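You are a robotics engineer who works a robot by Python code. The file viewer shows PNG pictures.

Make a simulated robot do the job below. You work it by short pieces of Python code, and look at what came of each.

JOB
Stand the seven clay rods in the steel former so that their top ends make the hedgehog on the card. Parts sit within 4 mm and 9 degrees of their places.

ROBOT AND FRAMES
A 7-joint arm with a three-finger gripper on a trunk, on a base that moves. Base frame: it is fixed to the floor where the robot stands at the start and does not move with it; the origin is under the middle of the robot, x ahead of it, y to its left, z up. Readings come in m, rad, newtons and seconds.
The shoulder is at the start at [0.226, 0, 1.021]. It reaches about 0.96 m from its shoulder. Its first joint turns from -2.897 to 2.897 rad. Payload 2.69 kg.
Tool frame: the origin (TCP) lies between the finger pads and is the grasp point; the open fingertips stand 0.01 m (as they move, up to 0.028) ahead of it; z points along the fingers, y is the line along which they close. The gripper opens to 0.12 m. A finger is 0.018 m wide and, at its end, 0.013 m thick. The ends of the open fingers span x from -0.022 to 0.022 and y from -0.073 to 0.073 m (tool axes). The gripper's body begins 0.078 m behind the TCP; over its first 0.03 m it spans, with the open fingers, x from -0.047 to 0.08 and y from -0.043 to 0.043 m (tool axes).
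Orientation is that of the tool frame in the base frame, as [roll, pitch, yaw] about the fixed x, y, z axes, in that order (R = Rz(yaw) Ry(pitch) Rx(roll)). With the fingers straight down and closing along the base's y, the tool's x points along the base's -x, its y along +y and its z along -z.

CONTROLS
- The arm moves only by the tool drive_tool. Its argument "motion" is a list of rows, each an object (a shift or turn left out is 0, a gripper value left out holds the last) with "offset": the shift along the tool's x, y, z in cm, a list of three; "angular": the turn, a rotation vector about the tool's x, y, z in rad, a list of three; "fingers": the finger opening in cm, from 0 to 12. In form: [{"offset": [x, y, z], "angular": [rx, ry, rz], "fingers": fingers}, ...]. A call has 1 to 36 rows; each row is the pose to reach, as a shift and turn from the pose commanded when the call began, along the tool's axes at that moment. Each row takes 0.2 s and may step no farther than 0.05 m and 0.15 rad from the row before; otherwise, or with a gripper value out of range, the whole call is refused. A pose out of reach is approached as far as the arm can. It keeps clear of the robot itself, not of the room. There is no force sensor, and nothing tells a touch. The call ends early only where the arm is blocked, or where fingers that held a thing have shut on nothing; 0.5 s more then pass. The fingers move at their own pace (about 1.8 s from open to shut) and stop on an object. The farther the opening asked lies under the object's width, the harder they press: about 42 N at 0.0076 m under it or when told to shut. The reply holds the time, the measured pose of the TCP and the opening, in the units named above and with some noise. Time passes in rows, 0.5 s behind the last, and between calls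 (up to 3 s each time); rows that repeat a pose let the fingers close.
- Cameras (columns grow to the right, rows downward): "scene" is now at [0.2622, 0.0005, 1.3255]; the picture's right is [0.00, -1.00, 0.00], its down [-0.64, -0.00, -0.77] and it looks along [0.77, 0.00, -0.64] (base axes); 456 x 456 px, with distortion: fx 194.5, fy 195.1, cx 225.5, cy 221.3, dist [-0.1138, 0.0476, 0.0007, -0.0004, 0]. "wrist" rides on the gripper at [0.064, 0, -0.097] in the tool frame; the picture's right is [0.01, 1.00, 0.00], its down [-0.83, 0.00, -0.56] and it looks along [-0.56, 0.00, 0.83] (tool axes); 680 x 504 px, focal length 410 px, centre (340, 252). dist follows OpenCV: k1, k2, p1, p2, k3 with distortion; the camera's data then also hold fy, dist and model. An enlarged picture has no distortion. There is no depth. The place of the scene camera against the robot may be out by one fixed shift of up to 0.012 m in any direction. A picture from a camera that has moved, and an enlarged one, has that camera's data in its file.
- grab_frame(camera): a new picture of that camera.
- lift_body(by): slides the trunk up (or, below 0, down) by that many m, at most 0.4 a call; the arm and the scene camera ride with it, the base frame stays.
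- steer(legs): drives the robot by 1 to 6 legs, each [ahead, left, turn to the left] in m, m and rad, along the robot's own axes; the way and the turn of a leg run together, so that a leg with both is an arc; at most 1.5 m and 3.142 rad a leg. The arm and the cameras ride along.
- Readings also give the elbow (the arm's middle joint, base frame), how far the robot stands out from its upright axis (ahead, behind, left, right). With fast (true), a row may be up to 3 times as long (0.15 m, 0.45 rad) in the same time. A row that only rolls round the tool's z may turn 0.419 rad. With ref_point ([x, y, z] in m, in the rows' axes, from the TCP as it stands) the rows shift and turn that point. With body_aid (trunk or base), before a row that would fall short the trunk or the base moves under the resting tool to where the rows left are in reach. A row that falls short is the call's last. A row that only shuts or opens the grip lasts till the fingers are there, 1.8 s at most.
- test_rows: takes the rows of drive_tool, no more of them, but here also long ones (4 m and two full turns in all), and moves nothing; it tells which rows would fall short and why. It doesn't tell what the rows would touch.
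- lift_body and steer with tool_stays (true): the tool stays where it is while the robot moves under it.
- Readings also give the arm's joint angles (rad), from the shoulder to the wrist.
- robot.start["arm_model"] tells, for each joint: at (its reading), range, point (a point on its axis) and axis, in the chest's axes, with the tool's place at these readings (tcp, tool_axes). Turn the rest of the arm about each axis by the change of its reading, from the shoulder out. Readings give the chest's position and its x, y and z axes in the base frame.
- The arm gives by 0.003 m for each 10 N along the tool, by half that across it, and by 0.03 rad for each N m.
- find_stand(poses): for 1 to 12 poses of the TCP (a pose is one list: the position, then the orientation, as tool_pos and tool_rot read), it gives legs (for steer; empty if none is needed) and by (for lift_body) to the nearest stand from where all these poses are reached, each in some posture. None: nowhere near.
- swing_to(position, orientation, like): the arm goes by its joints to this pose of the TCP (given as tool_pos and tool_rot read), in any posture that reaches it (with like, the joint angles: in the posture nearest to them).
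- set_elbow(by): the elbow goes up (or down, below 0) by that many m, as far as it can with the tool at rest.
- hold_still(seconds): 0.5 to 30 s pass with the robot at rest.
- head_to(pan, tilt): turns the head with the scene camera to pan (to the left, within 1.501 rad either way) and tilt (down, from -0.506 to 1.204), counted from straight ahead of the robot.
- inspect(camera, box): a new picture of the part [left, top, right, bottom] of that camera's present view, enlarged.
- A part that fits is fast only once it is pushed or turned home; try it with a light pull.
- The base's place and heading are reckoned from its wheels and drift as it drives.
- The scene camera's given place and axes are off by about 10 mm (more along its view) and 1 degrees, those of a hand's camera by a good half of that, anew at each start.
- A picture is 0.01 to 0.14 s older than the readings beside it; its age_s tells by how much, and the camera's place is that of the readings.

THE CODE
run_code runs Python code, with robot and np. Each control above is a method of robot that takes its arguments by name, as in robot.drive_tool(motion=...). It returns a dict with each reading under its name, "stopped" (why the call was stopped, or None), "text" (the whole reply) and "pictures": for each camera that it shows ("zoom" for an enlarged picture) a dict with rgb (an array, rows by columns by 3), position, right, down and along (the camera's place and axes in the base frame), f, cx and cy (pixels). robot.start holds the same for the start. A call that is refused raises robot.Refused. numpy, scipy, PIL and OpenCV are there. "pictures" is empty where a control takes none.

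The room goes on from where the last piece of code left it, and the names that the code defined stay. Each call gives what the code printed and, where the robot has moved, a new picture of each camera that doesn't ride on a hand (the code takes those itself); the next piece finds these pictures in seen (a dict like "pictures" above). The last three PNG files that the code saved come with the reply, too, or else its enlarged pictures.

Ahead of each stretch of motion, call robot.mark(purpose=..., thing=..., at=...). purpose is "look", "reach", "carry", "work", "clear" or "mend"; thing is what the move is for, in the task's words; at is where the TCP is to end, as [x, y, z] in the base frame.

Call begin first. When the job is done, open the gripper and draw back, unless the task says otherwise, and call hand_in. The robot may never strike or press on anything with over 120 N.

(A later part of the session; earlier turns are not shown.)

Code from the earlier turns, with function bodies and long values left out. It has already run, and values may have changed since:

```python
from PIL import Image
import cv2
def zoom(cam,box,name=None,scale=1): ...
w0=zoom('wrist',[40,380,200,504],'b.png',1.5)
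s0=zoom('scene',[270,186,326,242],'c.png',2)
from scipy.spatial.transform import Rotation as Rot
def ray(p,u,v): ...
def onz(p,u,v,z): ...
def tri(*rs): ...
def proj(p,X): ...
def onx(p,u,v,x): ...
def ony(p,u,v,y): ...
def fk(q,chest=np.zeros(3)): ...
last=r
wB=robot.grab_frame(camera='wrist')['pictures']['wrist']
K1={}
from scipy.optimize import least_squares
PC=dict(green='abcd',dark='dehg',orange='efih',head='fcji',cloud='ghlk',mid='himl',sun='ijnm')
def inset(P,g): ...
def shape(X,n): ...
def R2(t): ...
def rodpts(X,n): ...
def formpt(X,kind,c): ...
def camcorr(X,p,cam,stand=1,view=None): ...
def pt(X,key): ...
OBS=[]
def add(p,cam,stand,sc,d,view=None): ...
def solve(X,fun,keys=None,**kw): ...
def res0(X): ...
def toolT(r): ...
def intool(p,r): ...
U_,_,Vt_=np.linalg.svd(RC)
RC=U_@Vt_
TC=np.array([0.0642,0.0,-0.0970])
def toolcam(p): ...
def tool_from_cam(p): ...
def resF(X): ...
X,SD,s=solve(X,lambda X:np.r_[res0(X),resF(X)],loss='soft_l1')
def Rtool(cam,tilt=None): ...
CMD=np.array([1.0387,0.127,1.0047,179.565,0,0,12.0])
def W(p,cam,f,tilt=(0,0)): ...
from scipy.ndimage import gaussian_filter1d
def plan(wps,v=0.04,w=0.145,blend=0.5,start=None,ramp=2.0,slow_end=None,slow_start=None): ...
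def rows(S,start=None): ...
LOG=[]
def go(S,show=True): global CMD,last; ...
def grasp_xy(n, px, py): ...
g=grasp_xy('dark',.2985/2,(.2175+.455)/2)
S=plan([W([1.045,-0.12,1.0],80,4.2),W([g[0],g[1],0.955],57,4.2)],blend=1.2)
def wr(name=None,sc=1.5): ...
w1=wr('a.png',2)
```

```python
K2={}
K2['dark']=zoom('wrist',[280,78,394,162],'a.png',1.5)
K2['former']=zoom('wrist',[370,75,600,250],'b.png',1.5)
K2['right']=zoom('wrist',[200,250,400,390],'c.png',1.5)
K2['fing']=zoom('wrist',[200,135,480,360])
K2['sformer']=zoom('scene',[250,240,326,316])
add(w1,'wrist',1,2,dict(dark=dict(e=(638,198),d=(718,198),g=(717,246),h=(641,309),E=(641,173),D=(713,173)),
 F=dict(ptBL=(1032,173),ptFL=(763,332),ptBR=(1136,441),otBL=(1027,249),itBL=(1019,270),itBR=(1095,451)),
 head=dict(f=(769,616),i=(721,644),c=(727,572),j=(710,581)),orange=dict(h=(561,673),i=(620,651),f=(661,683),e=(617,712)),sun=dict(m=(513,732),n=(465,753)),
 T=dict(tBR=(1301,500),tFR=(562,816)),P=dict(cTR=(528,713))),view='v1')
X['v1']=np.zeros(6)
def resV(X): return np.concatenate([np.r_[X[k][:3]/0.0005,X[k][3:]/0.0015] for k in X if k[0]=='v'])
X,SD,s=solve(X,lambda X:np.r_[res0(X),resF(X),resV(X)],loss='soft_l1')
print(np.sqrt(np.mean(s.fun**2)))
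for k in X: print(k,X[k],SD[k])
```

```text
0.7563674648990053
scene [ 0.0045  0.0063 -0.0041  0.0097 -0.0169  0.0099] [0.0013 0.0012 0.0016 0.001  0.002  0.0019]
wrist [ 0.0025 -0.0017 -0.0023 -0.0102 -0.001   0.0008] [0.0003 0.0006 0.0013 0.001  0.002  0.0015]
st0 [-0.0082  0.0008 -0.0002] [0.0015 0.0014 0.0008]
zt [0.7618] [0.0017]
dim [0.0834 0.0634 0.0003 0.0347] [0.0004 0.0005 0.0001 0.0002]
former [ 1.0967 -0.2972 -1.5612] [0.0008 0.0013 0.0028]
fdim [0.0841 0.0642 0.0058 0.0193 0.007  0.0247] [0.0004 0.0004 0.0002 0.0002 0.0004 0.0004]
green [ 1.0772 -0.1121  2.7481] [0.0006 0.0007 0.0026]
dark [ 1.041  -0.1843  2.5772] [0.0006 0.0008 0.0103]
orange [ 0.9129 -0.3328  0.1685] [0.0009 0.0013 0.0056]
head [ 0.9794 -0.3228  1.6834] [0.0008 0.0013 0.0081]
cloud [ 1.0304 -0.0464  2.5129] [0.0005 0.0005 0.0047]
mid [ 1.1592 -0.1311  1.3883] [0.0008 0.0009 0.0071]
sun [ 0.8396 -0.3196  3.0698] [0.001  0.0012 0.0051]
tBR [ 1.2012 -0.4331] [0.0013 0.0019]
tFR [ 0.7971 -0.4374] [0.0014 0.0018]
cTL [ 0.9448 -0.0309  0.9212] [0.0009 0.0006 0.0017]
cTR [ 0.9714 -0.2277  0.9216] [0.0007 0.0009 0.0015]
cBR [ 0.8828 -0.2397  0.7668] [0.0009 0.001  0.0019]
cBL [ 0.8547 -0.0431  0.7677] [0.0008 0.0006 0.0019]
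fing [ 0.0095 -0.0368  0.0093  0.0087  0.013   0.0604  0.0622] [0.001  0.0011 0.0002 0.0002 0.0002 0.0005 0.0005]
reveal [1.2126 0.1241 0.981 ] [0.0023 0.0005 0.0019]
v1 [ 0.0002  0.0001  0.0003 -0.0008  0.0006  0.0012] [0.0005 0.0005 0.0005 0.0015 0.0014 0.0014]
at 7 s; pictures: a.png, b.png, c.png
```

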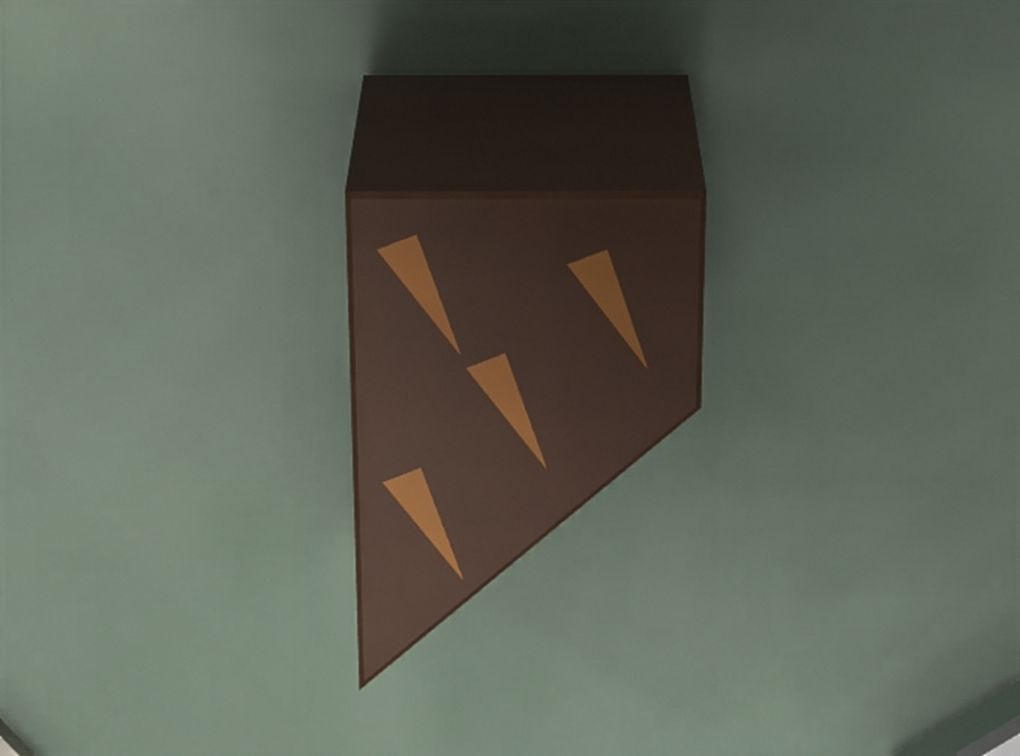

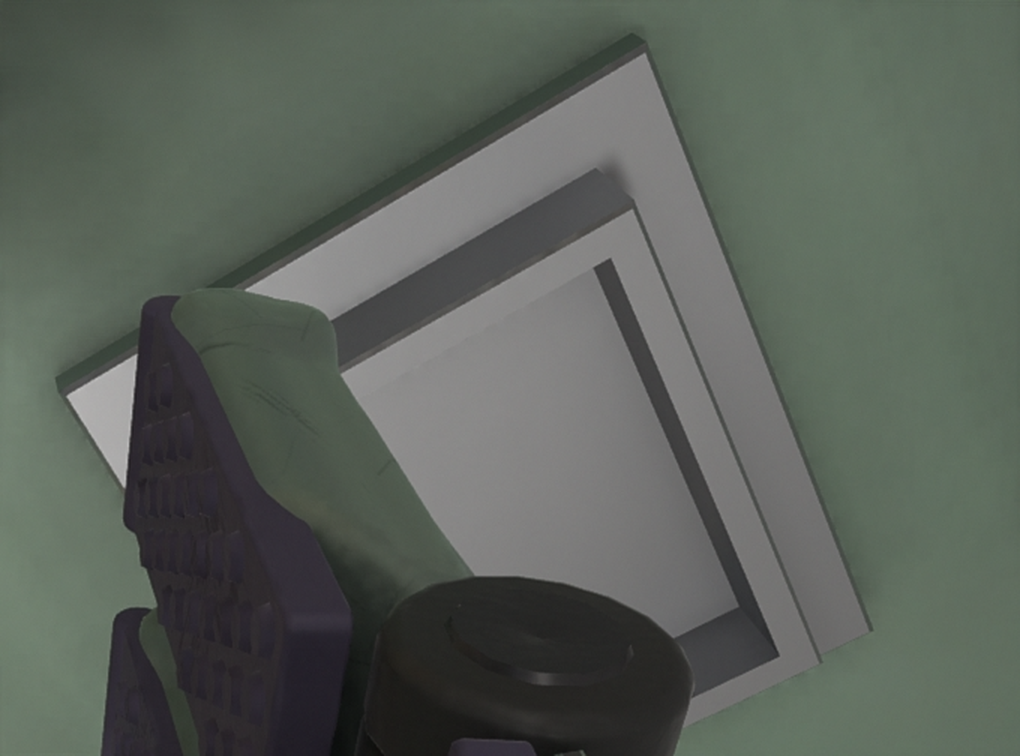

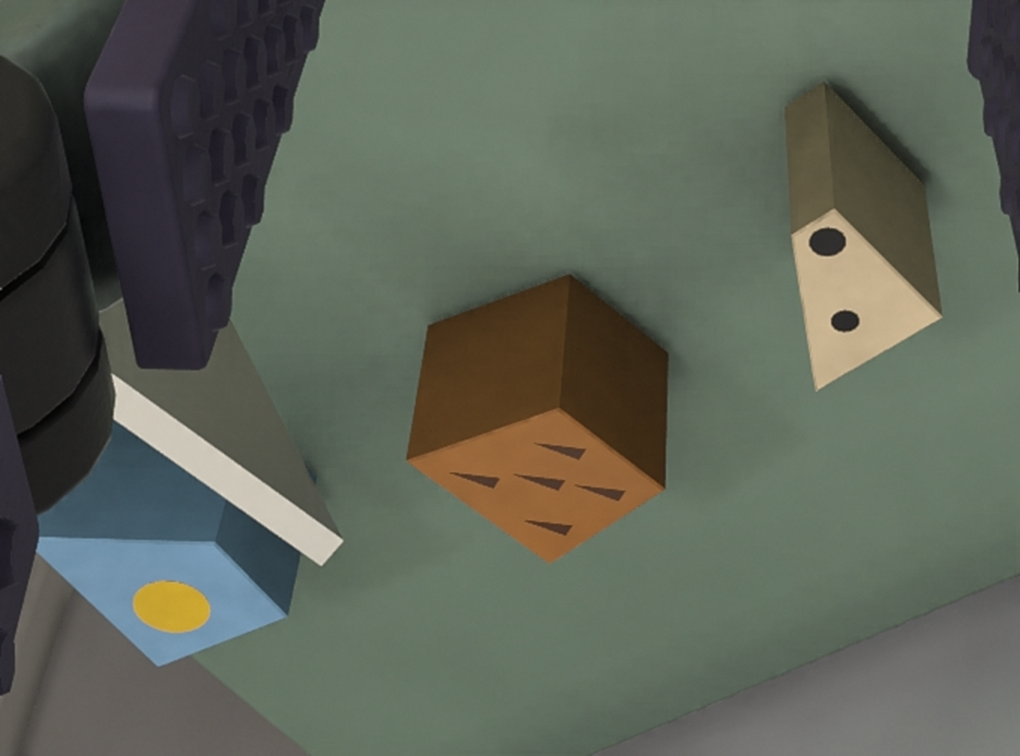

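```python
OBS.pop()
add(w1,'wrist',1,2,dict(T=dict(tBR=(1301,500),tFR=(562,816))),view='v1')
add(K2['dark'],'wrist',1,1.5,dict(dark=dict(e=(345.5,191),d=(706,191),g=(701,407),h=(359.5,689.5),E=(364,75.5),D=(688,75.5))),view='v1')
add(K2['former'],'wrist',1,1.5,dict(F=dict(itBL=(611,258),itBR=(779.5,656),ibBR=(738,607),obBL=(598,168),otBL=(635,205),otBR=(822,662),ptBL=(647,48),ptBR=(873,630),ptFL=(60,393))),view='v1')
add(K2['right'],'wrist',1,1.5,dict(head=dict(f=(943,318),i=(817,391),c=(835,208),j=(791,235),C=(826,82),J=(785,107),F=(924,183)),orange=dict(h=(407,459),i=(560,407),f=(665,488),e=(550,564),H=(429,326),I=(570,274),F=(668,353)),sun=dict(m=(288,616),n=(158,666),i=(216,543)),P=dict(cTR=(324,566))),view='v1')
X,SD,s=solve(X,lambda X:np.r_[res0(X),resF(X),resV(X)],loss='soft_l1')
from scipy.ndimage import map_coordinates,gaussian_filter
def prism_edges(P,cpos):
    c=P.mean(0);faces=[(0,1,2,3),(4,5,6,7)]+[(i,(i+1)%4,(i+1)%4+4,i+4) for i in range(4)]
    E=set()
    for f in faces:
        n=np.cross(P[f[1]]-P[f[0]],P[f[2]]-P[f[1]]);n/=np.linalg.norm(n)
        if n@(P[f[0]]-c)<0:n=-n
        v=cpos-P[f[0]]
        if n@v/np.linalg.norm(v)>0.0:
            for i in range(4):E.add(tuple(sorted((f[i],f[(i+1)%4]))))
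    return sorted(E)
def hidden(pts,cpos,P):
    c=P.mean(0);faces=[(0,1,2),(4,5,6)]+[(i,(i+1)%4,i+4) for i in range(4)]
    D=pts-cpos;t0=np.zeros(len(pts));t1=np.ones(len(pts))
    for f in faces:
        n=np.cross(P[f[1]]-P[f[0]],P[f[2]]-P[f[0]]);n/=np.linalg.norm(n)
        if n@(P[f[0]]-c)<0:n=-n
        den=D@n;num=(P[f[0]]-cpos)@n+0.0004
        t=num/np.where(abs(den)<1e-12,1e-12,den)
        t0=np.where(den<0,np.maximum(t0,t),t0);t1=np.where(den>=0,np.minimum(t1,t),t1)
    return t0<t1
def find_edge(q,A,B,rad=3.0,occ=(),thr=3.0,n=24,lo=.12,hi=.88):
    if '_g' not in q: q['_g']=gaussian_filter(q['rgb'].astype(float),(0.7,0.7,0))
    im=q['_g'];a,b=proj(q,[A,B]);L=np.linalg.norm(b-a)
    if L<8:return None
    t=np.linspace(lo,hi,n);P3=A+t[:,None]*(B-A);ok=np.ones(n,bool)
    for P in occ: ok&=~hidden(P3,q['position'],P)
    uv=proj(q,P3);e=(b-a)/L;nn=np.array([-e[1],e[0]])
    ok&=(uv[:,0]>rad+3)&(uv[:,1]>rad+3)&(uv[:,0]<im.shape[1]-rad-3)&(uv[:,1]<im.shape[0]-rad-3)
    if ok.sum()<5:return None
    uv=uv[ok];t=t[ok];ss=np.arange(-rad,rad+.01,.25)
    pr=0
    for k in (-1,0,1):
        G=uv[:,None]+ss[None,:,None]*nn+k*e
        pr=pr+np.stack([map_coordinates(im[...,c],[G[...,1]-.5,G[...,0]-.5],order=1) for c in range(3)],-1)/3
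    g=np.linalg.norm(gaussian_filter1d(pr,2,axis=1,order=1,mode='nearest'),axis=2)*4
    i=g.argmax(1);good=(i>1)&(i<len(ss)-2)&(g.max(1)>thr)
    if good.sum()<5:return None
    i=np.clip(i,1,len(ss)-2);r_=np.arange(len(i));y0,y1,y2=g[r_,i-1],g[r_,i],g[r_,i+1]
    off=ss[i]+.25*.5*(y0-y2)/(y0-2*y1+y2-1e-9)
    uv,off,t=uv[good],off[good],t[good]
    from scipy.stats import siegelslopes
    m,c0=siegelslopes(off,t);inl=abs(off-m*t-c0)<0.6
    if inl.sum()<max(5,0.55*ok.sum()):return None
    m,c0=np.polyfit(t[inl],off[inl],1);j=np.where(inl)[0];j=[j[len(j)//6],j[-1-len(j)//6]]
    return uv[j]+(m*t[j]+c0)[:,None]*nn
FC=['FL','FR','BR','BL']
def objpts(X,n):
    if n=='F': return np.array([formpt(X,k,c) for k in ('it','ib') for c in FC])
    return rodpts(X,n)
def wallboxes(X):
    o=[]
    for i in range(4):
        a,b=FC[i],FC[(i+1)%4]
        o.append(np.array([formpt(X,k,c) for k,c in [('it',a),('it',b),('ot',b),('ot',a),('ib',a),('ib',b),('ob',b),('ob',a)]]))
    return o
def edges_in(X,p,cam,st,view,names,rad=3.0,occ=()):
    q=camcorr(X,p,cam,st,view);L=[]
    for n in names:
        P=objpts(X,n);oc=[objpts(X,m) for m in names if m not in (n,'F')]+list(occ)
        if n=='F':
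            E=[(i,(i+1)%4) for i in range(4)]
            for i in range(4):
                e=P[(i+1)%4]-P[i];nin=np.array([-e[1],e[0],0])/np.linalg.norm(e)
                if nin@(q['position']-P[i])>0.02:E.append((i+4,(i+1)%4+4))
        else: E=prism_edges(P,q['position']);oc+=wallboxes(X)
        for i,j in E:
            m=find_edge(q,P[i],P[j],rad,oc)
            if m is not None:L.append((n,i,j,m))
    return (p,cam,st,view,L)
def resE(X,EO,sig=0.3):
    r=[];C={}
    for p,cam,st,view,L in EO:
        q=camcorr(X,p,cam,st,view);U={}
        for n,i,j,m in L:
            if n not in C:C[n]=objpts(X,n)
            if n not in U:U[n]=proj(q,C[n])
            a,b=U[n][i],U[n][j];e=(b-a)/np.linalg.norm(b-a);r.append((m-a)@[-e[1],e[0]]/sig)
    return np.concatenate(r)
def draw(X,eo,name,sc=2,extra=()):
    p,cam,st,view,L=eo;q=camcorr(X,p,cam,st,view)
    im=cv2.resize(p['rgb'],None,fx=sc,fy=sc,interpolation=cv2.INTER_CUBIC)
    I=lambda u:tuple(int(round((a*sc-.5)*16)) for a in u)
    for n,i,j,m in L:
        U=proj(q,objpts(X,n));cv2.line(im,I(U[i]),I(U[j]),(255,0,0),1,cv2.LINE_AA,4)
        for u in m:cv2.circle(im,I(u),40,(255,255,0),1,cv2.LINE_AA,4)
    for P in extra:
        U=proj(q,P)
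        for i,j in prism_edges(P,q['position']):cv2.line(im,I(U[i]),I(U[j]),(0,255,255),1,cv2.LINE_AA,4)
    Image.fromarray(im).save(name)
VIEWS=[(K1['left'],'scene',1,None,['green','mid']),(K1['right'],'scene',1,None,['head','orange','sun']),(K1['former'],'scene',1,None,['F']),(K1['wl'],'wrist',1,'v0',['green','mid','cloud']),(w0,'wrist',0,None,['green','mid','cloud']),(s0,'scene',0,None,['head','orange','sun','F']),
(K2['dark'],'wrist',1,'v1',['dark']),(K2['former'],'wrist',1,'v1',['F']),(K2['right'],'wrist',1,'v1',['head','orange','sun'])]
X['v0']=np.zeros(6)
EO=[edges_in(X,*v) for v in VIEWS];print([len(e[4]) for e in EO])
def res0w(X):
    r=res0(X);r[16:]*=0.4;return r
X,SD,s=solve(X,lambda X:np.r_[res0w(X),resF(X),resV(X),resE(X,EO)],loss='soft_l1')
np.set_printoptions(precision=5)
for e in EO:print(np.round(np.sqrt(np.mean(resE(X,[e],1)**2)),2),end=' ')
for k in X: print(k,X[k],SD[k])
draw(X,EO[2],'a.png');draw(X,EO[8],'b.png');Image.fromarray(K2['fing']['rgb']).resize((1360,1008),Image.LANCZOS).save('c.png')
```

```text
[14, 27, 6, 23, 25, 30, 7, 2, 22]
0.46 0.2 0.08 0.51 0.54 0.39 0.2 0.2 0.21 scene [ 0.00346  0.00603 -0.00354  0.00873 -0.01502  0.00927] [0.00096 0.00102 0.00133 0.00054 0.00169 0.00152]
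wrist [ 0.00257 -0.00166 -0.00144 -0.00983 -0.00164  0.00051] [0.00023 0.00057 0.00114 0.00063 0.00152 0.00148]
st0 [-0.00809  0.00119 -0.00034] [0.00119 0.00118 0.00049]
zt [0.76111] [0.00161]
dim [0.08346 0.0634  0.00021 0.0348 ] [0.00026 0.00023 0.00003 0.00011]
former [ 1.09718 -0.29763 -1.56013] [0.00066 0.00112 0.00246]
fdim [0.08441 0.06447 0.00584 0.0193  0.00678 0.02472] [0.00027 0.00022 0.00017 0.00019 0.00022 0.00021]
green [ 1.0774  -0.11212  2.74699] [0.00044 0.00064 0.0021 ]
dark [ 1.04103 -0.18447  2.57831] [0.00043 0.00074 0.00248]
orange [ 0.91298 -0.33306  0.16907] [0.00079 0.00108 0.00281]
head [ 0.9794  -0.32317  1.68369] [0.00069 0.00108 0.00304]
cloud [ 1.03077 -0.04652  2.51563] [0.00037 0.00046 0.0035 ]
mid [ 1.15916 -0.13102  1.3861 ] [0.00059 0.00077 0.00453]
sun [ 0.83958 -0.3197   3.06916] [0.00089 0.00103 0.00285]
tBR [ 1.20146 -0.43376] [0.0013  0.00177]
tFR [ 0.79728 -0.43819] [0.00179 0.00209]
cTL [ 0.94519 -0.03084  0.9204 ] [0.00168 0.00083 0.00214]
cTR [ 0.97145 -0.2278   0.92145] [0.00068 0.0009  0.00145]
cBR [ 0.88288 -0.2399   0.76626] [0.00147 0.00122 0.0025 ]
cBL [ 0.85484 -0.04323  0.76692] [0.0012  0.00081 0.00239]
fing [ 0.0095  -0.03658  0.00922  0.00867  0.01296  0.06002  0.06181] [0.00098 0.00106 0.00019 0.00016 0.00015 0.0004  0.00043]
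reveal [1.21319 0.1241  0.98017] [0.00477 0.00101 0.00289]
v1 [ 0.00012 -0.       0.00066  0.00058 -0.00034  0.00448] [0.0005  0.00049 0.00042 0.00102 0.00084 0.00096]
v0 [ 0.0006  -0.0003  -0.00016  0.00099  0.00106 -0.00112] [0.00043 0.00043 0.00042 0.00114 0.00104 0.0008 ]
at 7 s; pictures: a.png, b.png, c.png
```

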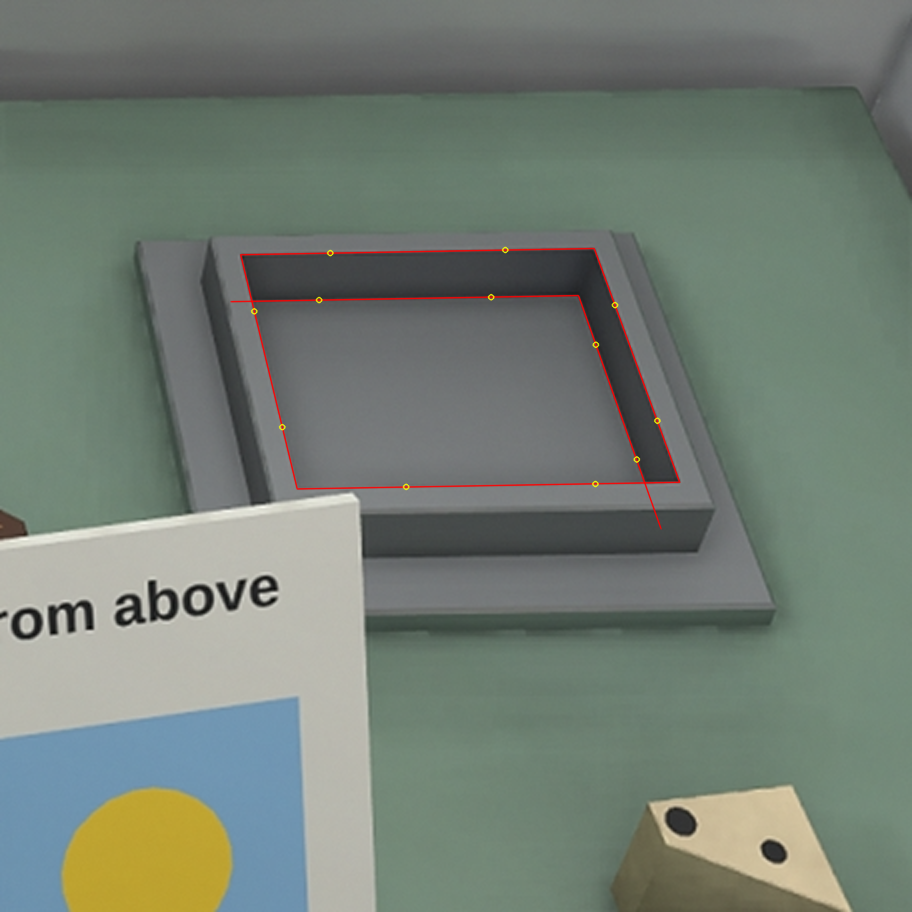

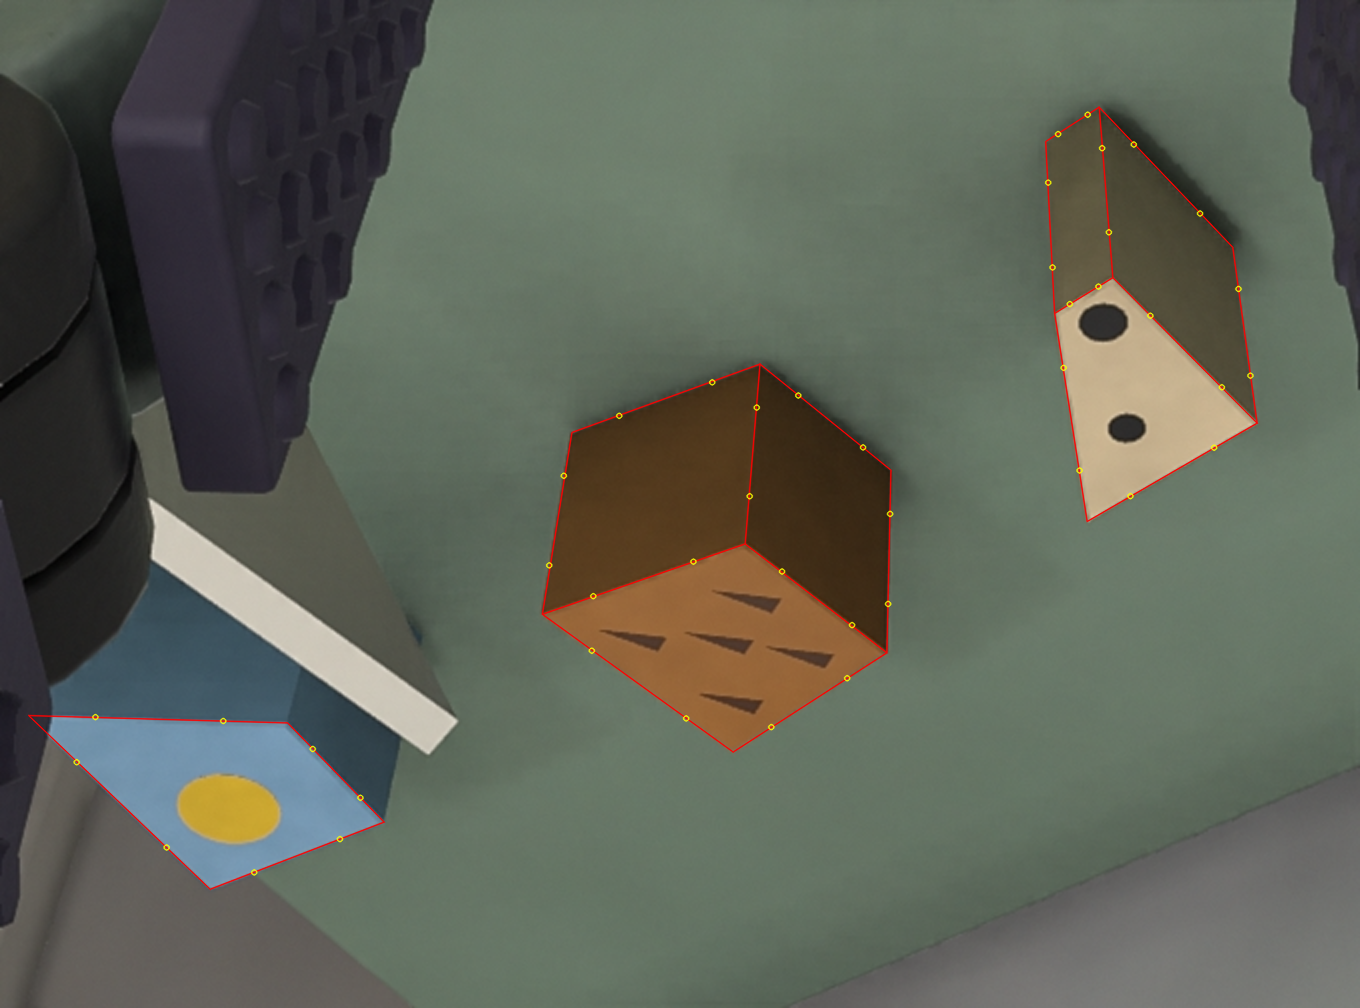

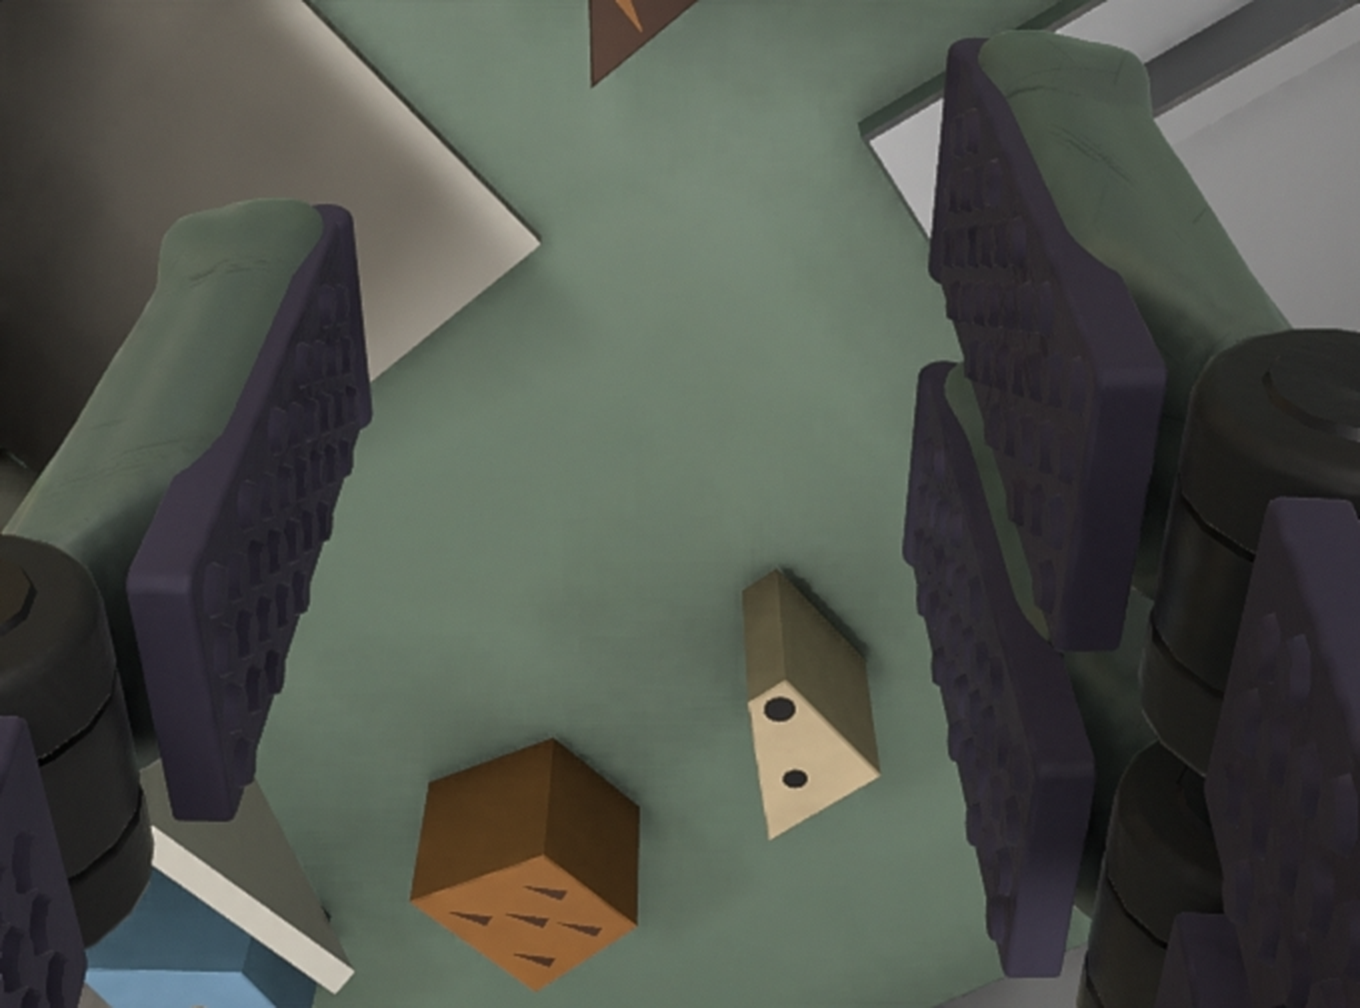

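```python
def resF2(X):
    zt0,zb0,h1,h2,c,w0_,w20=X['fing'];zt,w=X['fing2'];zb=zt+zb0-zt0;w2=w+w20-w0_
    q=camcorr(X,toolcam(K2['fing']),'wrist')
    def pad(x,s): return [[x+h1,s*w,zt],[x-h1,s*w,zt],[x-h2,s*w2,zb],[x+h2,s*w2,zb]]
    m=np.array([(349,206),(373,424),(234,820),(196,580),(950,40),(928,278),(1057,650),(1100,378),(920,364),(902,560),(1005,976),(1040,768)])/2
    return np.r_[(proj(q,np.array(pad(0,-1)+pad(c,1)+pad(-c,1)))-m).ravel()/2.0,(w0_-w-(0.1198-0.043)/2)/0.0003]
X['fing2']=np.array([0.027,0.0215])
X,SD,s=solve(X,lambda X:np.r_[res0w(X),resF(X),resF2(X),resV(X),resE(X,EO)],loss='soft_l1')
print(resF2(X))
for k in ('wrist','zt','dim','fdim','fing','fing2','dark','former','v1'): print(k,X[k],SD[k])
def boxpts(lo,hi,st=0.004):
    ax=[np.linspace(a,b,max(2,int(np.ceil((b-a)/st))+1)) for a,b in zip(lo,hi)]
    G=np.stack(np.meshgrid(*ax,indexing='ij'),-1).reshape(-1,3)
    return G[(np.isclose(G,lo)|np.isclose(G,hi)).any(1)]
BODY=np.r_[boxpts([-.03,-.043,-.14],[.03,.043,-.078],.008),boxpts([-.047,-.022,-.135],[-.03,.022,-.085],.008),boxpts([.03,-.018,-.135],[.085,.018,-.088],.008)]
def tipz(w): return 0.028-0.018*(max(0,w-0.025)/0.095)**2
def fingpts(w):
    z=tipz(w);h=w/2
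    return np.r_[boxpts([-.009,-h-.013,-.078],[.009,-h,z],.003),boxpts([.004,h,-.078],[.022,h+.013,z],.003),boxpts([-.022,h,-.078],[-.004,h+.013,z],.003)]
def sdf(pts,P):
    c=P.mean(0);o=[]
    for f in [(0,1,2),(4,5,6)]+[(i,(i+1)%4,i+4) for i in range(4)]:
        n=np.cross(P[f[1]]-P[f[0]],P[f[2]]-P[f[0]]);n/=np.linalg.norm(n)
        if n@(P[f[0]]-c)<0:n=-n
        o.append((pts-P[f[0]])@n)
    return np.max(o,0)
def cardbox():
    F=np.array([X[k] for k in ('cTL','cTR','cBR','cBL')]);n=np.cross(F[1]-F[0],F[3]-F[0]);n/=np.linalg.norm(n)
    if n[0]<0:n=-n
    return np.r_[F,F+0.006*n]
def prismsamp(P):
    E=[(i,(i+1)%4) for i in range(4)]+[(i+4,(i+1)%4+4) for i in range(4)]+[(i,i+4) for i in range(4)]
    return np.concatenate([np.linspace(P[i],P[j],20) for i,j in E])
WORLD={n:rodpts(X,n) for n in PC}
def check(S,held=None,skip=(),start=None):
    S=np.r_[[CMD if start is None else start],S];S=np.concatenate([np.linspace(a,b,4) for a,b in zip(S[:-1],S[1:])])
    ob={n:[P] for n,P in WORLD.items() if n not in skip};ob['card']=[cardbox()];ob['former']=wallboxes(X)
    o={}
    def put(k,v,i):
        if k not in o or v<o[k][0]:o[k]=(v,i//4)
    for i,s_ in enumerate(S):
        R=Rtool(s_[3],s_[4:6]);G={'hand':np.r_[BODY,fingpts(s_[6]/100)]}
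        if held is not None:G['rod']=prismsamp(held)
        for g,P in G.items():
            P=P@R.T+s_[:3]
            for n,L in ob.items():put(g+'-'+n,min(sdf(P,Q).min() for Q in L),i)
            put(g+'-back',(1.2132-0.0107*(P[:,1]-0.124)-P[:,0]).min(),i);put(g+'-right',(P[:,1]+0.44).min(),i)
        wj=s_[:3]-0.2354*R[:,2];put('wrist-back',1.2132-0.0107*(wj[1]-0.124)-wj[0]-0.062,i);put('wrist-right',wj[1]+0.44-0.062,i)
    print({k:(round(v*1000,1),i) for k,(v,i) in o.items() if v<0.03})
g=grasp_xy('dark',.2985/2,(.2175+.455)/2);ca=np.degrees(X['dark'][2])-90;print(g,ca)
S=plan([W([g[0],g[1],0.86],ca,4.2),W([g[0],g[1],X['zt'][0]+0.0495],ca,4.2)],v=0.03,slow_end=0.02)
print(S);check(S)
```

```text
[ 0.58641  0.26718  0.19541 -0.33709 -0.12578  0.31492 -1.37941  0.62233 -0.00045 -0.33206  0.09938  0.03898 -0.1373   0.09929 -0.3019  -0.93698  0.17832
 -0.16242  0.29324 -0.54558  0.38259 -0.00744 -0.4123   0.11064  0.45917]
wrist [ 0.00247 -0.00172 -0.0014  -0.00983 -0.00108  0.00003] [0.00018 0.00056 0.00104 0.00061 0.0013  0.00126]
zt [0.76111] [0.0015]
dim [0.08343 0.06337 0.00021 0.03479] [0.00025 0.00023 0.00003 0.0001 ]
fdim [0.08438 0.06445 0.00584 0.0193  0.00678 0.02471] [0.00026 0.00022 0.00016 0.00019 0.00022 0.00021]
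fing [ 0.0095  -0.03645  0.00926  0.00864  0.01293  0.06001  0.06182] [0.00098 0.00103 0.00012 0.00011 0.00011 0.00032 0.00032]
fing2 [0.02757 0.02147] [0.00101 0.00017]
dark [ 1.04116 -0.18435  2.57909] [0.00045 0.00071 0.00225]
former [ 1.09739 -0.29743 -1.55934] [0.00066 0.00106 0.00222]
v1 [ 0.00024  0.00004  0.00063  0.00068 -0.00026  0.00459] [0.00053 0.00049 0.00042 0.00101 0.00082 0.00096]
[ 1.04391 -0.18   ] 57.77122600223527
[[ 1.0441  -0.17638  0.94796 57.05717  0.       0.       4.2    ]
 [ 1.04406 -0.17725  0.92683 57.22869  0.       0.       4.2    ]
 [ 1.044   -0.17841  0.89867 57.4572   0.       0.       4.2    ]
 [ 1.04394 -0.17948  0.8712  57.6687   0.       0.       4.2    ]
 [ 1.04391 -0.17996  0.84849 57.76412  0.       0.       4.2    ]
 [ 1.04391 -0.18     0.82941 57.77119  0.       0.       4.2    ]
 [ 1.04391 -0.18     0.81531 57.77123  0.       0.       4.2    ]
 [ 1.04391 -0.18     0.81061 57.77123  0.       0.       4.2    ]]
{'hand-dark': (np.float64(8.8), 5), 'hand-card': (np.float64(15.4), 5), 'hand-former': (np.float64(22.5), 6)}
at 7 s; pictures: none, as the robot has not moved
```

```python
robot.mark(purpose='reach',thing='dark brown clay rod',at=[float(a) for a in S[-1,:3]])
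r=go(S)
w2=wr()
def resV(X): return np.concatenate([np.r_[X[k][:3]/0.0006,X[k][3:]/[0.002,0.002,0.003]] for k in X if k[0]=='v'])
K3={}
K3['a']=zoom('wrist',[200,120,480,330])
X['v2']=np.zeros(6)
for rad in (8,4,2.5):
    e1=edges_in(X,w2,'wrist',1,'v2',['dark','F','head','orange'],rad)
    X,_,s=solve(X,lambda X:np.r_[resV(X),resE(X,[e1],0.5)],keys=['v2'],loss='cauchy')
    print(len(e1[4]),X['v2'],np.sqrt(np.mean(resE(X,[e1],1)**2)))
draw(X,e1,'a.png')
```

```text
t: 9.1
tool_pos: [1.0433, -0.178, 0.8089]
tool_rot: [3.142, -0.002, 1.009]
gripper_width: 0.043
joint angles: [-0.932, 1.641, 1.532, 2.248, -1.648, -1.559, 0.808]
elbow: [0.9217, 0.162, 1.0478]
joints allow a turn about the tool's z of: [2.094, -3.84]
trunk travel left (down, up): [-0.598, 0.015]
robot x, y, heading: [0.4518, -0.0993, -0.007]
stands out: [0.649, 0.306, 0.331, 0.306]
chest position: [0.5759, -0.1024, 1.0212]
chest axes: [[1.0, -0.0084, 0.0001], [0.0084, 1.0, 0.0], [-0.0001, 0.0, 1.0]]
head pan, tilt: [0.005, 0.691]
CMD [ 1.04391 -0.18     0.81061 57.77123  0.       0.       4.2    ] stopped None
tool [ 1.04191 -0.17753  0.80944] cam 57.75 z [ 0.00172  0.00381 -0.99999] err mm [-1.99824  2.46892 -1.17467]
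25 [-0.00039 -0.0007   0.00187  0.00064  0.00077  0.00468] 0.7654785527558117
25 [-0.0004  -0.00069  0.00185  0.00054  0.00073  0.0047 ] 0.6732660421871516
26 [-0.00041 -0.00069  0.00186  0.00061  0.00069  0.00479] 0.16330638802071154
at 9 s; pictures: scene, a.png
```

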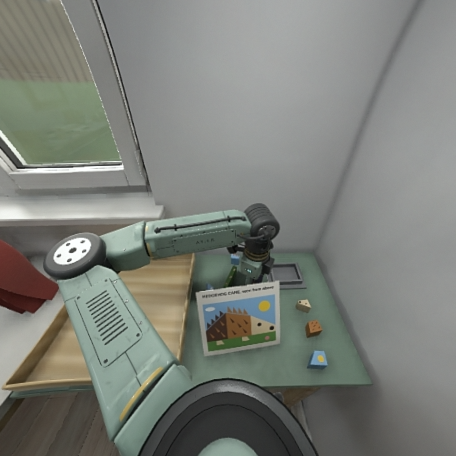

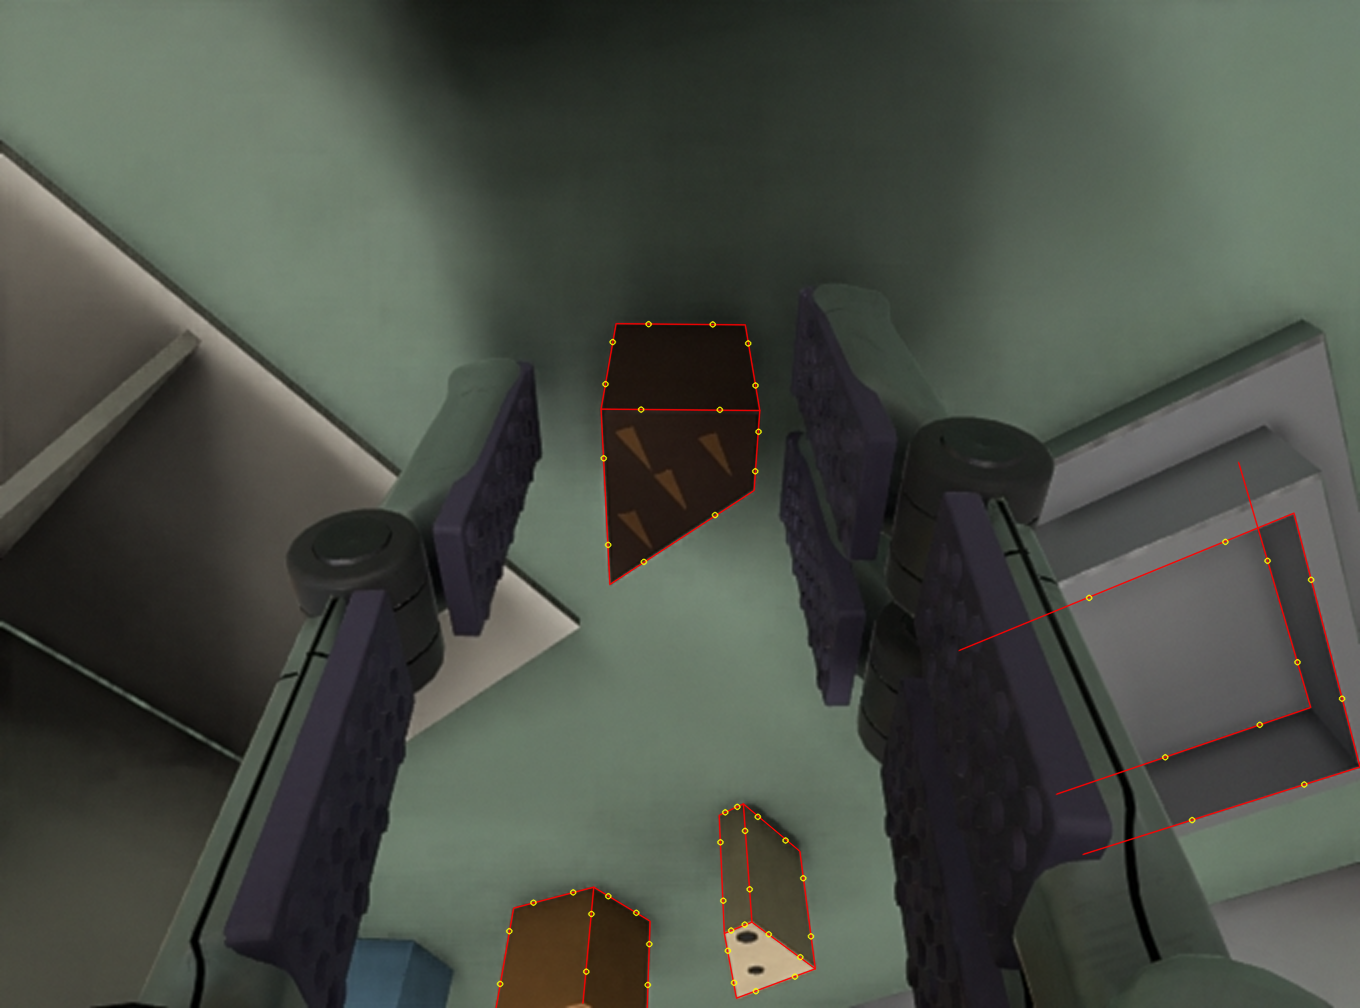

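```python
w2b=wr()
print(np.abs(w2b['rgb'].astype(int)-w2['rgb']).mean())
X['v3']=X['v2'].copy()
for rad in (8,4,2.5):
    e2=edges_in(X,w2b,'wrist',1,'v3',['dark','F','head','orange'],rad)
    X,_,s=solve(X,lambda X:np.r_[resV(X),resE(X,[e2],0.5)],keys=['v3'],loss='cauchy')
print(X['v2'],X['v3'])
EO.append(e1);EO.append(e2)
def resAll(X): return np.r_[res0w(X),resF(X),resF2(X),resV(X),resE(X,EO),(X['dim'][0]-0.084)/0.00015]
X,SD,s=solve(X,resAll,loss='soft_l1')
for k in X: print(k,X[k],SD[k])
def true_tool(X,p,view):
    t,R=tool_from_cam(p);v=X[view];dR=Rot.from_rotvec(v[3:]).as_matrix()
    return p['position']+v[:3]+dR@(t-p['position']),dR@R
t,R=true_tool(X,w2b,'v3');print(t,R[:,2]);print((rodpts(X,'dark')-t)@R*1000)
```

```text
tool [ 1.04191 -0.17753  0.80944] cam 57.75 z [ 0.00172  0.00381 -0.99999] err mm [-1.99824  2.46892 -1.17467]
2.6945728291316526
[-0.00041 -0.00069  0.00186  0.00061  0.00069  0.00479] [-0.0004  -0.0007   0.00186  0.00063  0.00068  0.00477]
scene [ 0.0043   0.00658 -0.00401  0.00902 -0.01547  0.00923] [0.0009  0.00095 0.00118 0.00048 0.00143 0.00128]
wrist [ 0.00245 -0.00172 -0.00085 -0.00985 -0.00083  0.00056] [0.00016 0.00056 0.00099 0.00057 0.00117 0.00119]
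st0 [-0.00969  0.00144 -0.00036] [0.00091 0.00097 0.00049]
zt [0.75925] [0.00132]
dim [0.08383 0.06367 0.00022 0.0349 ] [0.00018 0.00017 0.00002 0.00008]
former [ 1.09791 -0.29878 -1.55896] [0.00051 0.00085 0.00204]
fdim [0.08463 0.06471 0.00589 0.0194  0.00689 0.02487] [0.00022 0.00019 0.00016 0.00018 0.00017 0.00015]
green [ 1.07811 -0.11273  2.74721] [0.00033 0.00051 0.00174]
dark [ 1.04144 -0.18515  2.57925] [0.00034 0.00059 0.00213]
orange [ 0.91314 -0.33438  0.16895] [0.00064 0.00085 0.00244]
head [ 0.97976 -0.32444  1.68513] [0.00056 0.00084 0.00252]
cloud [ 1.0313  -0.04693  2.51607] [0.00028 0.00039 0.00322]
mid [ 1.16011 -0.13164  1.38636] [0.00043 0.0006  0.00438]
sun [ 0.83952 -0.32102  3.06943] [0.00072 0.00083 0.00257]
tBR [ 1.2027  -0.43536] [0.00119 0.00144]
tFR [ 0.79714 -0.43988] [0.00167 0.00194]
cTL [ 0.94531 -0.03121  0.91912] [0.00167 0.0008  0.00202]
cTR [ 0.9716  -0.22866  0.92013] [0.00061 0.00077 0.00128]
cBR [ 0.88294 -0.24094  0.76439] [0.00142 0.00112 0.00234]
cBL [ 0.85474 -0.04364  0.76508] [0.00118 0.00078 0.00222]
fing [ 0.00947 -0.03628  0.00922  0.0086   0.01287  0.05977  0.06156] [0.00098 0.00102 0.00012 0.00011 0.00011 0.00028 0.00029]
reveal [1.21383 0.12414 0.97945] [0.00472 0.00099 0.00281]
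v1 [ 0.00066 -0.00015  0.00031  0.00054 -0.00044  0.00526] [0.0004  0.00048 0.00037 0.00098 0.0008  0.00091]
v0 [ 0.00066 -0.00025 -0.00016  0.00114  0.00121 -0.00136] [0.00045 0.00045 0.00045 0.00126 0.00111 0.00084]
fing2 [0.02744 0.02138] [0.001   0.00016]
v2 [ 0.00005 -0.00097  0.00102  0.00049  0.00023  0.00541] [0.00038 0.00048 0.00048 0.00103 0.00089 0.00096]
v3 [ 0.00006 -0.00098  0.00103  0.00052  0.00022  0.00539] [0.00038 0.00048 0.00048 0.00104 0.00089 0.00096]
[ 1.04224 -0.17864  0.81044] [ 0.00148  0.00433 -0.99999]
[[  6.42308  15.13409  16.30189]
 [  6.54405  -9.43958  16.32802]
 [-28.56714  -9.61258  16.17164]
 [ -8.36765  15.06122  16.23602]
 [  6.26745  15.17044  51.20357]
 [  6.38841  -9.40324  51.2297 ]
 [-28.72277  -9.57623  51.07331]
 [ -8.52328  15.09756  51.13769]]
at 9 s; pictures: none, as the robot has not moved
```

```python
VN=[3]
def look(names,name='a.png',held=None,rads=(10,5,2.5,2.0)):
    global X
    p=robot.grab_frame(camera='wrist')['pictures']['wrist']
    VN[0]+=1;v='v%d'%VN[0];X[v]=X['v%d'%(VN[0]-1)].copy()
    for rad in rads:
        t,R=true_tool(X,p,v);occ=[P@R.T+t for P in fingboxes(last['gripper_width'])]
        if held is not None:occ.append(held@R.T+t)
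        e=edges_in(X,p,'wrist',1,v,names,rad,occ)
        X,_,s=solve(X,lambda X:np.r_[X[v][:3]/0.001,X[v][3:]/0.003,resE(X,[e],0.4)],keys=[v],loss='cauchy')
    t0,R0=tool_from_cam(p);t,R=true_tool(X,p,v)
    print(v,len(e[4]),'edges rms %.2f'%np.sqrt(np.mean(resE(X,[e],1)**2)),X[v]*1000)
    print(' reading err',(t0-CMD[:3])*1000,' true',t,'err',(t-CMD[:3])*1000,'cam %.2f'%np.degrees(np.arctan2(R[1,0],R[0,0])),'z',R[:,2])
    if name:draw(X,e,name)
    return p,v,e,t,R
def box8(lo,hi): return np.array([[x,y,z] for z in (lo[2],hi[2]) for x,y in [(lo[0],lo[1]),(hi[0],lo[1]),(hi[0],hi[1]),(lo[0],hi[1])]])
def fingboxes(w):
    z=tipz(w);h=w/2
    return [box8([-.0095,-h-.014,-.078],[.0095,-h,z]),box8([.0035,h,-.078],[.0225,h+.014,z]),box8([-.0225,h,-.078],[-.0035,h+.014,z]),
            box8([-.012,-h-.019,-.03],[.012,-h-.004,-.014]),box8([-.025,h+.004,-.03],[.025,h+.019,-.014])]
dlt=R@np.array([-0.00095,0.0028,0.0022]);print(dlt)
tg=W(CMD[:3]+dlt,CMD[3]-0.27,3.1)
S=plan([tg]);print(S)
r=go(S)
p,v,e,t,R=look(['dark','F','head','orange'])
print((rodpts(X,'dark')-t)@R*1000)
```

```text
[ 0.00188 -0.00228 -0.00221]
[[ 1.04485 -0.18114  0.80951 57.63623  0.       0.       3.65   ]
 [ 1.04579 -0.18227  0.8084  57.50123  0.       0.       3.1    ]]
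t: 9.8
tool_pos: [1.0463, -0.1798, 0.8087]
tool_rot: [3.142, -0.002, 0.998]
gripper_width: 0.0307
joint angles: [-0.922, 1.637, 1.536, 2.236, -1.642, -1.559, 0.819]
elbow: [0.9206, 0.1584, 1.0478]
joints allow a turn about the tool's z of: [2.094, -3.84]
trunk travel left (down, up): [-0.598, 0.015]
robot x, y, heading: [0.4518, -0.0993, -0.007]
stands out: [0.653, 0.306, 0.328, 0.306]
chest position: [0.576, -0.1024, 1.0212]
chest axes: [[1.0, -0.0084, 0.0], [0.0084, 1.0, 0.0], [0.0, 0.0, 1.0]]
head pan, tilt: [0.005, 0.691]
CMD [ 1.04579 -0.18227  0.8084  57.50123  0.       0.       3.1    ] stopped None
v4 25 edges rms 0.16 [-0.29667 -1.03139  0.57877  2.34788  0.27198  5.51128]
 reading err [-0.27819  2.29701  0.22693]  true [ 1.04548 -0.18097  0.80909] err [-0.30503  1.30401  0.68885] cam 57.59 z [ 0.00089  0.00476 -0.99999]
[[  6.78393  11.10024  14.94982]
 [  6.70334 -13.47357  14.99377]
 [-28.40808 -13.3587   14.83581]
 [ -8.0069   11.14863  14.88328]
 [  6.62713  11.16317  49.85145]
 [  6.54653 -13.41064  49.8954 ]
 [-28.56488 -13.29577  49.73744]
 [ -8.16371  11.21156  49.78491]]
at 10 s; pictures: scene, a.png
```

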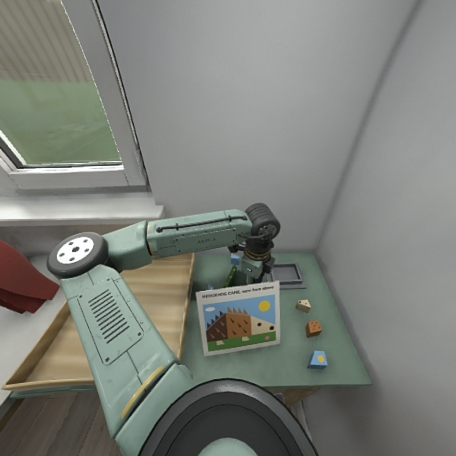

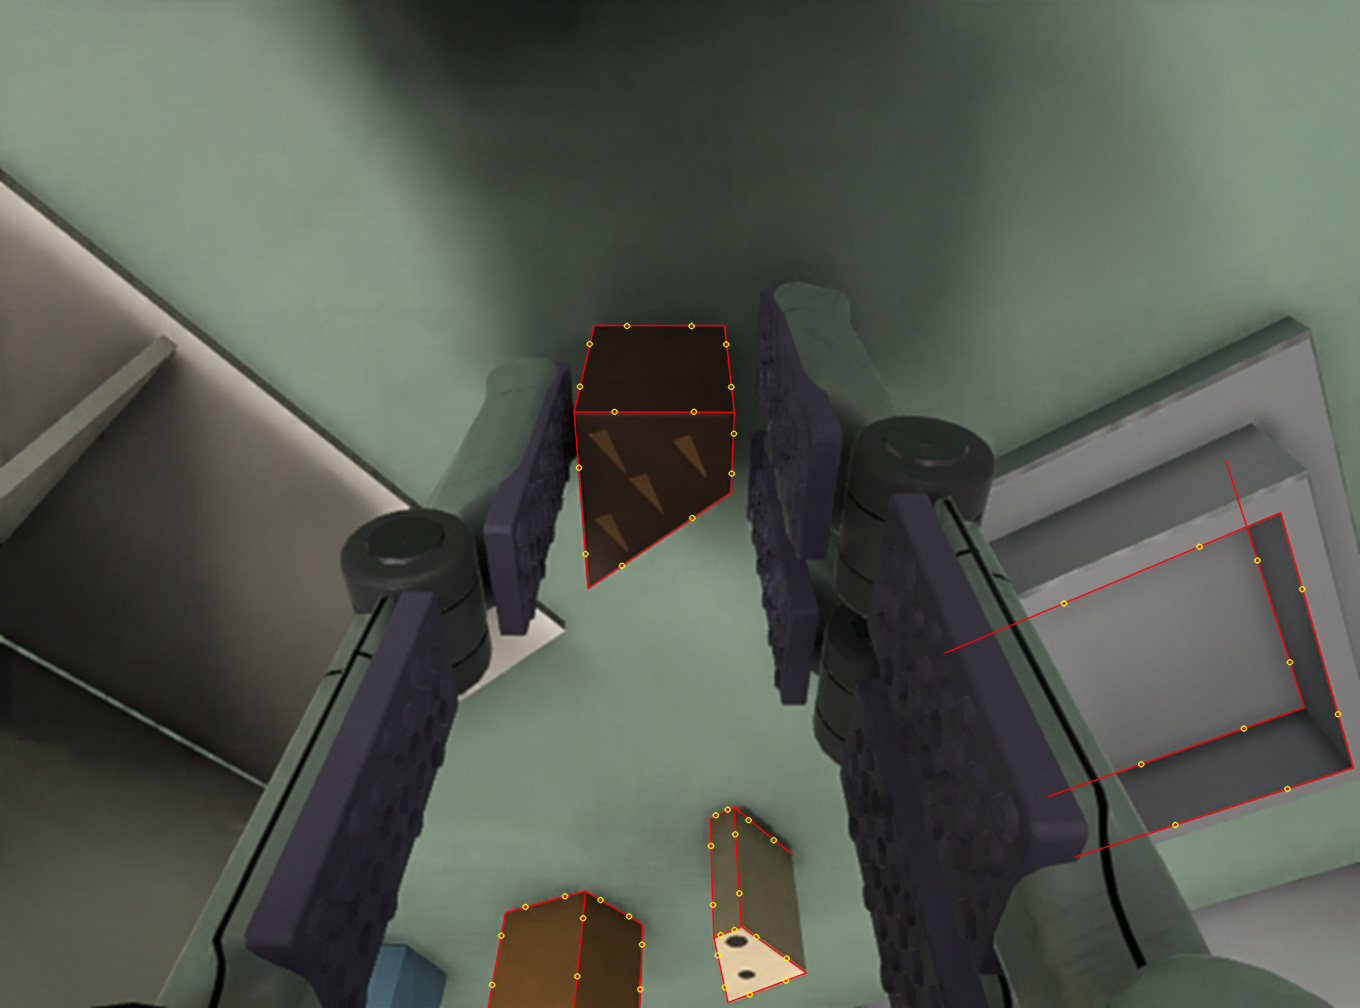

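```python
EO.append(e)
dlt=R@np.array([-0.0005,-0.0008,0.0006])
tg=W(CMD[:3]+dlt,CMD[3],2.15)
r=go([tg,tg,tg])
HELD=(rodpts(X,'dark')-t)@R
def inhand(n,P0,name='b.png',box=[250,125,420,305],rads=(25,12,6,3,2.5)):
    p=zoom('wrist',box);q=camcorr(X,toolcam(p),'wrist');c=P0.mean(0)
    f=lambda a:(P0-c)@Rot.from_rotvec(a[3:]).as_matrix().T+c+a[:3]
    a=np.zeros(6);occ=fingboxes(last['gripper_width']+0.001)[:3]
    for rad in rads:
        P=f(a);L=[]
        for i,j in prism_edges(P,q['position']):
            m=find_edge(q,P[i],P[j],rad,occ,thr=1.5)
            if m is not None:L.append((i,j,m))
        def rs(a):
            U=proj(q,f(a));o=[]
            for i,j,m in L:
                e=(U[j]-U[i])/np.linalg.norm(U[j]-U[i]);o.append((m-U[i])@[-e[1],e[0]]/0.4)
            return np.r_[np.concatenate(o),a[:3]/0.002,a[3:]/0.04]
        s=least_squares(rs,a,x_scale=1e-3,loss='soft_l1' if rad>5 else 'cauchy');a=s.x
    P=f(a);ax=P[4:].mean(0)-P[:4].mean(0)
    print('inhand',len(L),'edges rms %.2f'%(0.4*np.sqrt(np.mean(s.fun[:-6]**2))),'moved',a[:3]*1000,np.degrees(a[3:]),'axis',ax/np.linalg.norm(ax));print(np.round(P*1000,2).tolist())
    if name:
        sc=2;im=cv2.resize(p['rgb'],None,fx=sc,fy=sc,interpolation=cv2.INTER_CUBIC);I=lambda u:tuple(int(round((a*sc-.5)*16)) for a in u);U=proj(q,P)
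        for i,j,m in L:
            cv2.line(im,I(U[i]),I(U[j]),(255,0,0),1,cv2.LINE_AA,4)
            for u in m:cv2.circle(im,I(u),40,(255,255,0),1,cv2.LINE_AA,4)
        Image.fromarray(im).save(name)
    return P
HELD=inhand('dark',HELD+[0.0005,0.0011,-0.0006])
p,v,e,t,R=look(['F','head','orange'],name=None)
print((HELD@R.T+t-rodpts(X,'dark'))*1000)
```

```text
t: 10.9
tool_pos: [1.0455, -0.1805, 0.8082]
tool_rot: [3.142, -0.002, 0.998]
gripper_width: 0.0247
joint angles: [-0.923, 1.637, 1.538, 2.239, -1.641, -1.557, 0.815]
elbow: [0.9263, 0.156, 1.0463]
joints allow a turn about the tool's z of: [2.094, -3.84]
trunk travel left (down, up): [-0.598, 0.015]
robot x, y, heading: [0.4518, -0.0993, -0.007]
stands out: [0.652, 0.306, 0.329, 0.306]
chest position: [0.5759, -0.1024, 1.0212]
chest axes: [[1.0, -0.0084, 0.0], [0.0084, 1.0, 0.0], [0.0, 0.0, 1.0]]
head pan, tilt: [0.005, 0.691]
CMD [ 1.04484 -0.18226  0.8078  57.50123  0.       0.       2.15   ] stopped None
inhand 7 edges rms 0.17 moved [-0.03428 -0.10866 -0.23861] [ 0.15678 -0.02213  0.21173] axis [-0.00488 -0.00095  0.99999]
[[7.21, 12.19, 14.15], [7.22, -12.39, 14.13], [-27.89, -12.4, 13.95], [-7.58, 12.18, 14.08], [7.04, 12.15, 49.05], [7.05, -12.42, 49.03], [-28.06, -12.44, 48.86], [-7.75, 12.15, 48.98]]
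v5 16 edges rms 0.11 [-0.07256 -1.07506  0.27702  0.17426  1.20131  4.38415]
 reading err [-0.47375  2.58625  0.11582]  true [ 1.04442 -0.18089  0.80823] err [-0.42752  1.37746  0.42476] cam 57.56 z [ 0.00133  0.00379 -0.99999]
[[ 0.08527 -0.16427 -0.05807]
 [ 0.14171 -0.07522 -0.01237]
 [ 0.01451  0.00535  0.02162]
 [ 0.03169 -0.13033 -0.04375]
 [ 0.01237 -0.15794 -0.058  ]
 [ 0.06881 -0.06889 -0.0123 ]
 [-0.0584   0.01168  0.0217 ]
 [-0.04122 -0.124   -0.04368]]
at 11 s; pictures: scene, b.png
```

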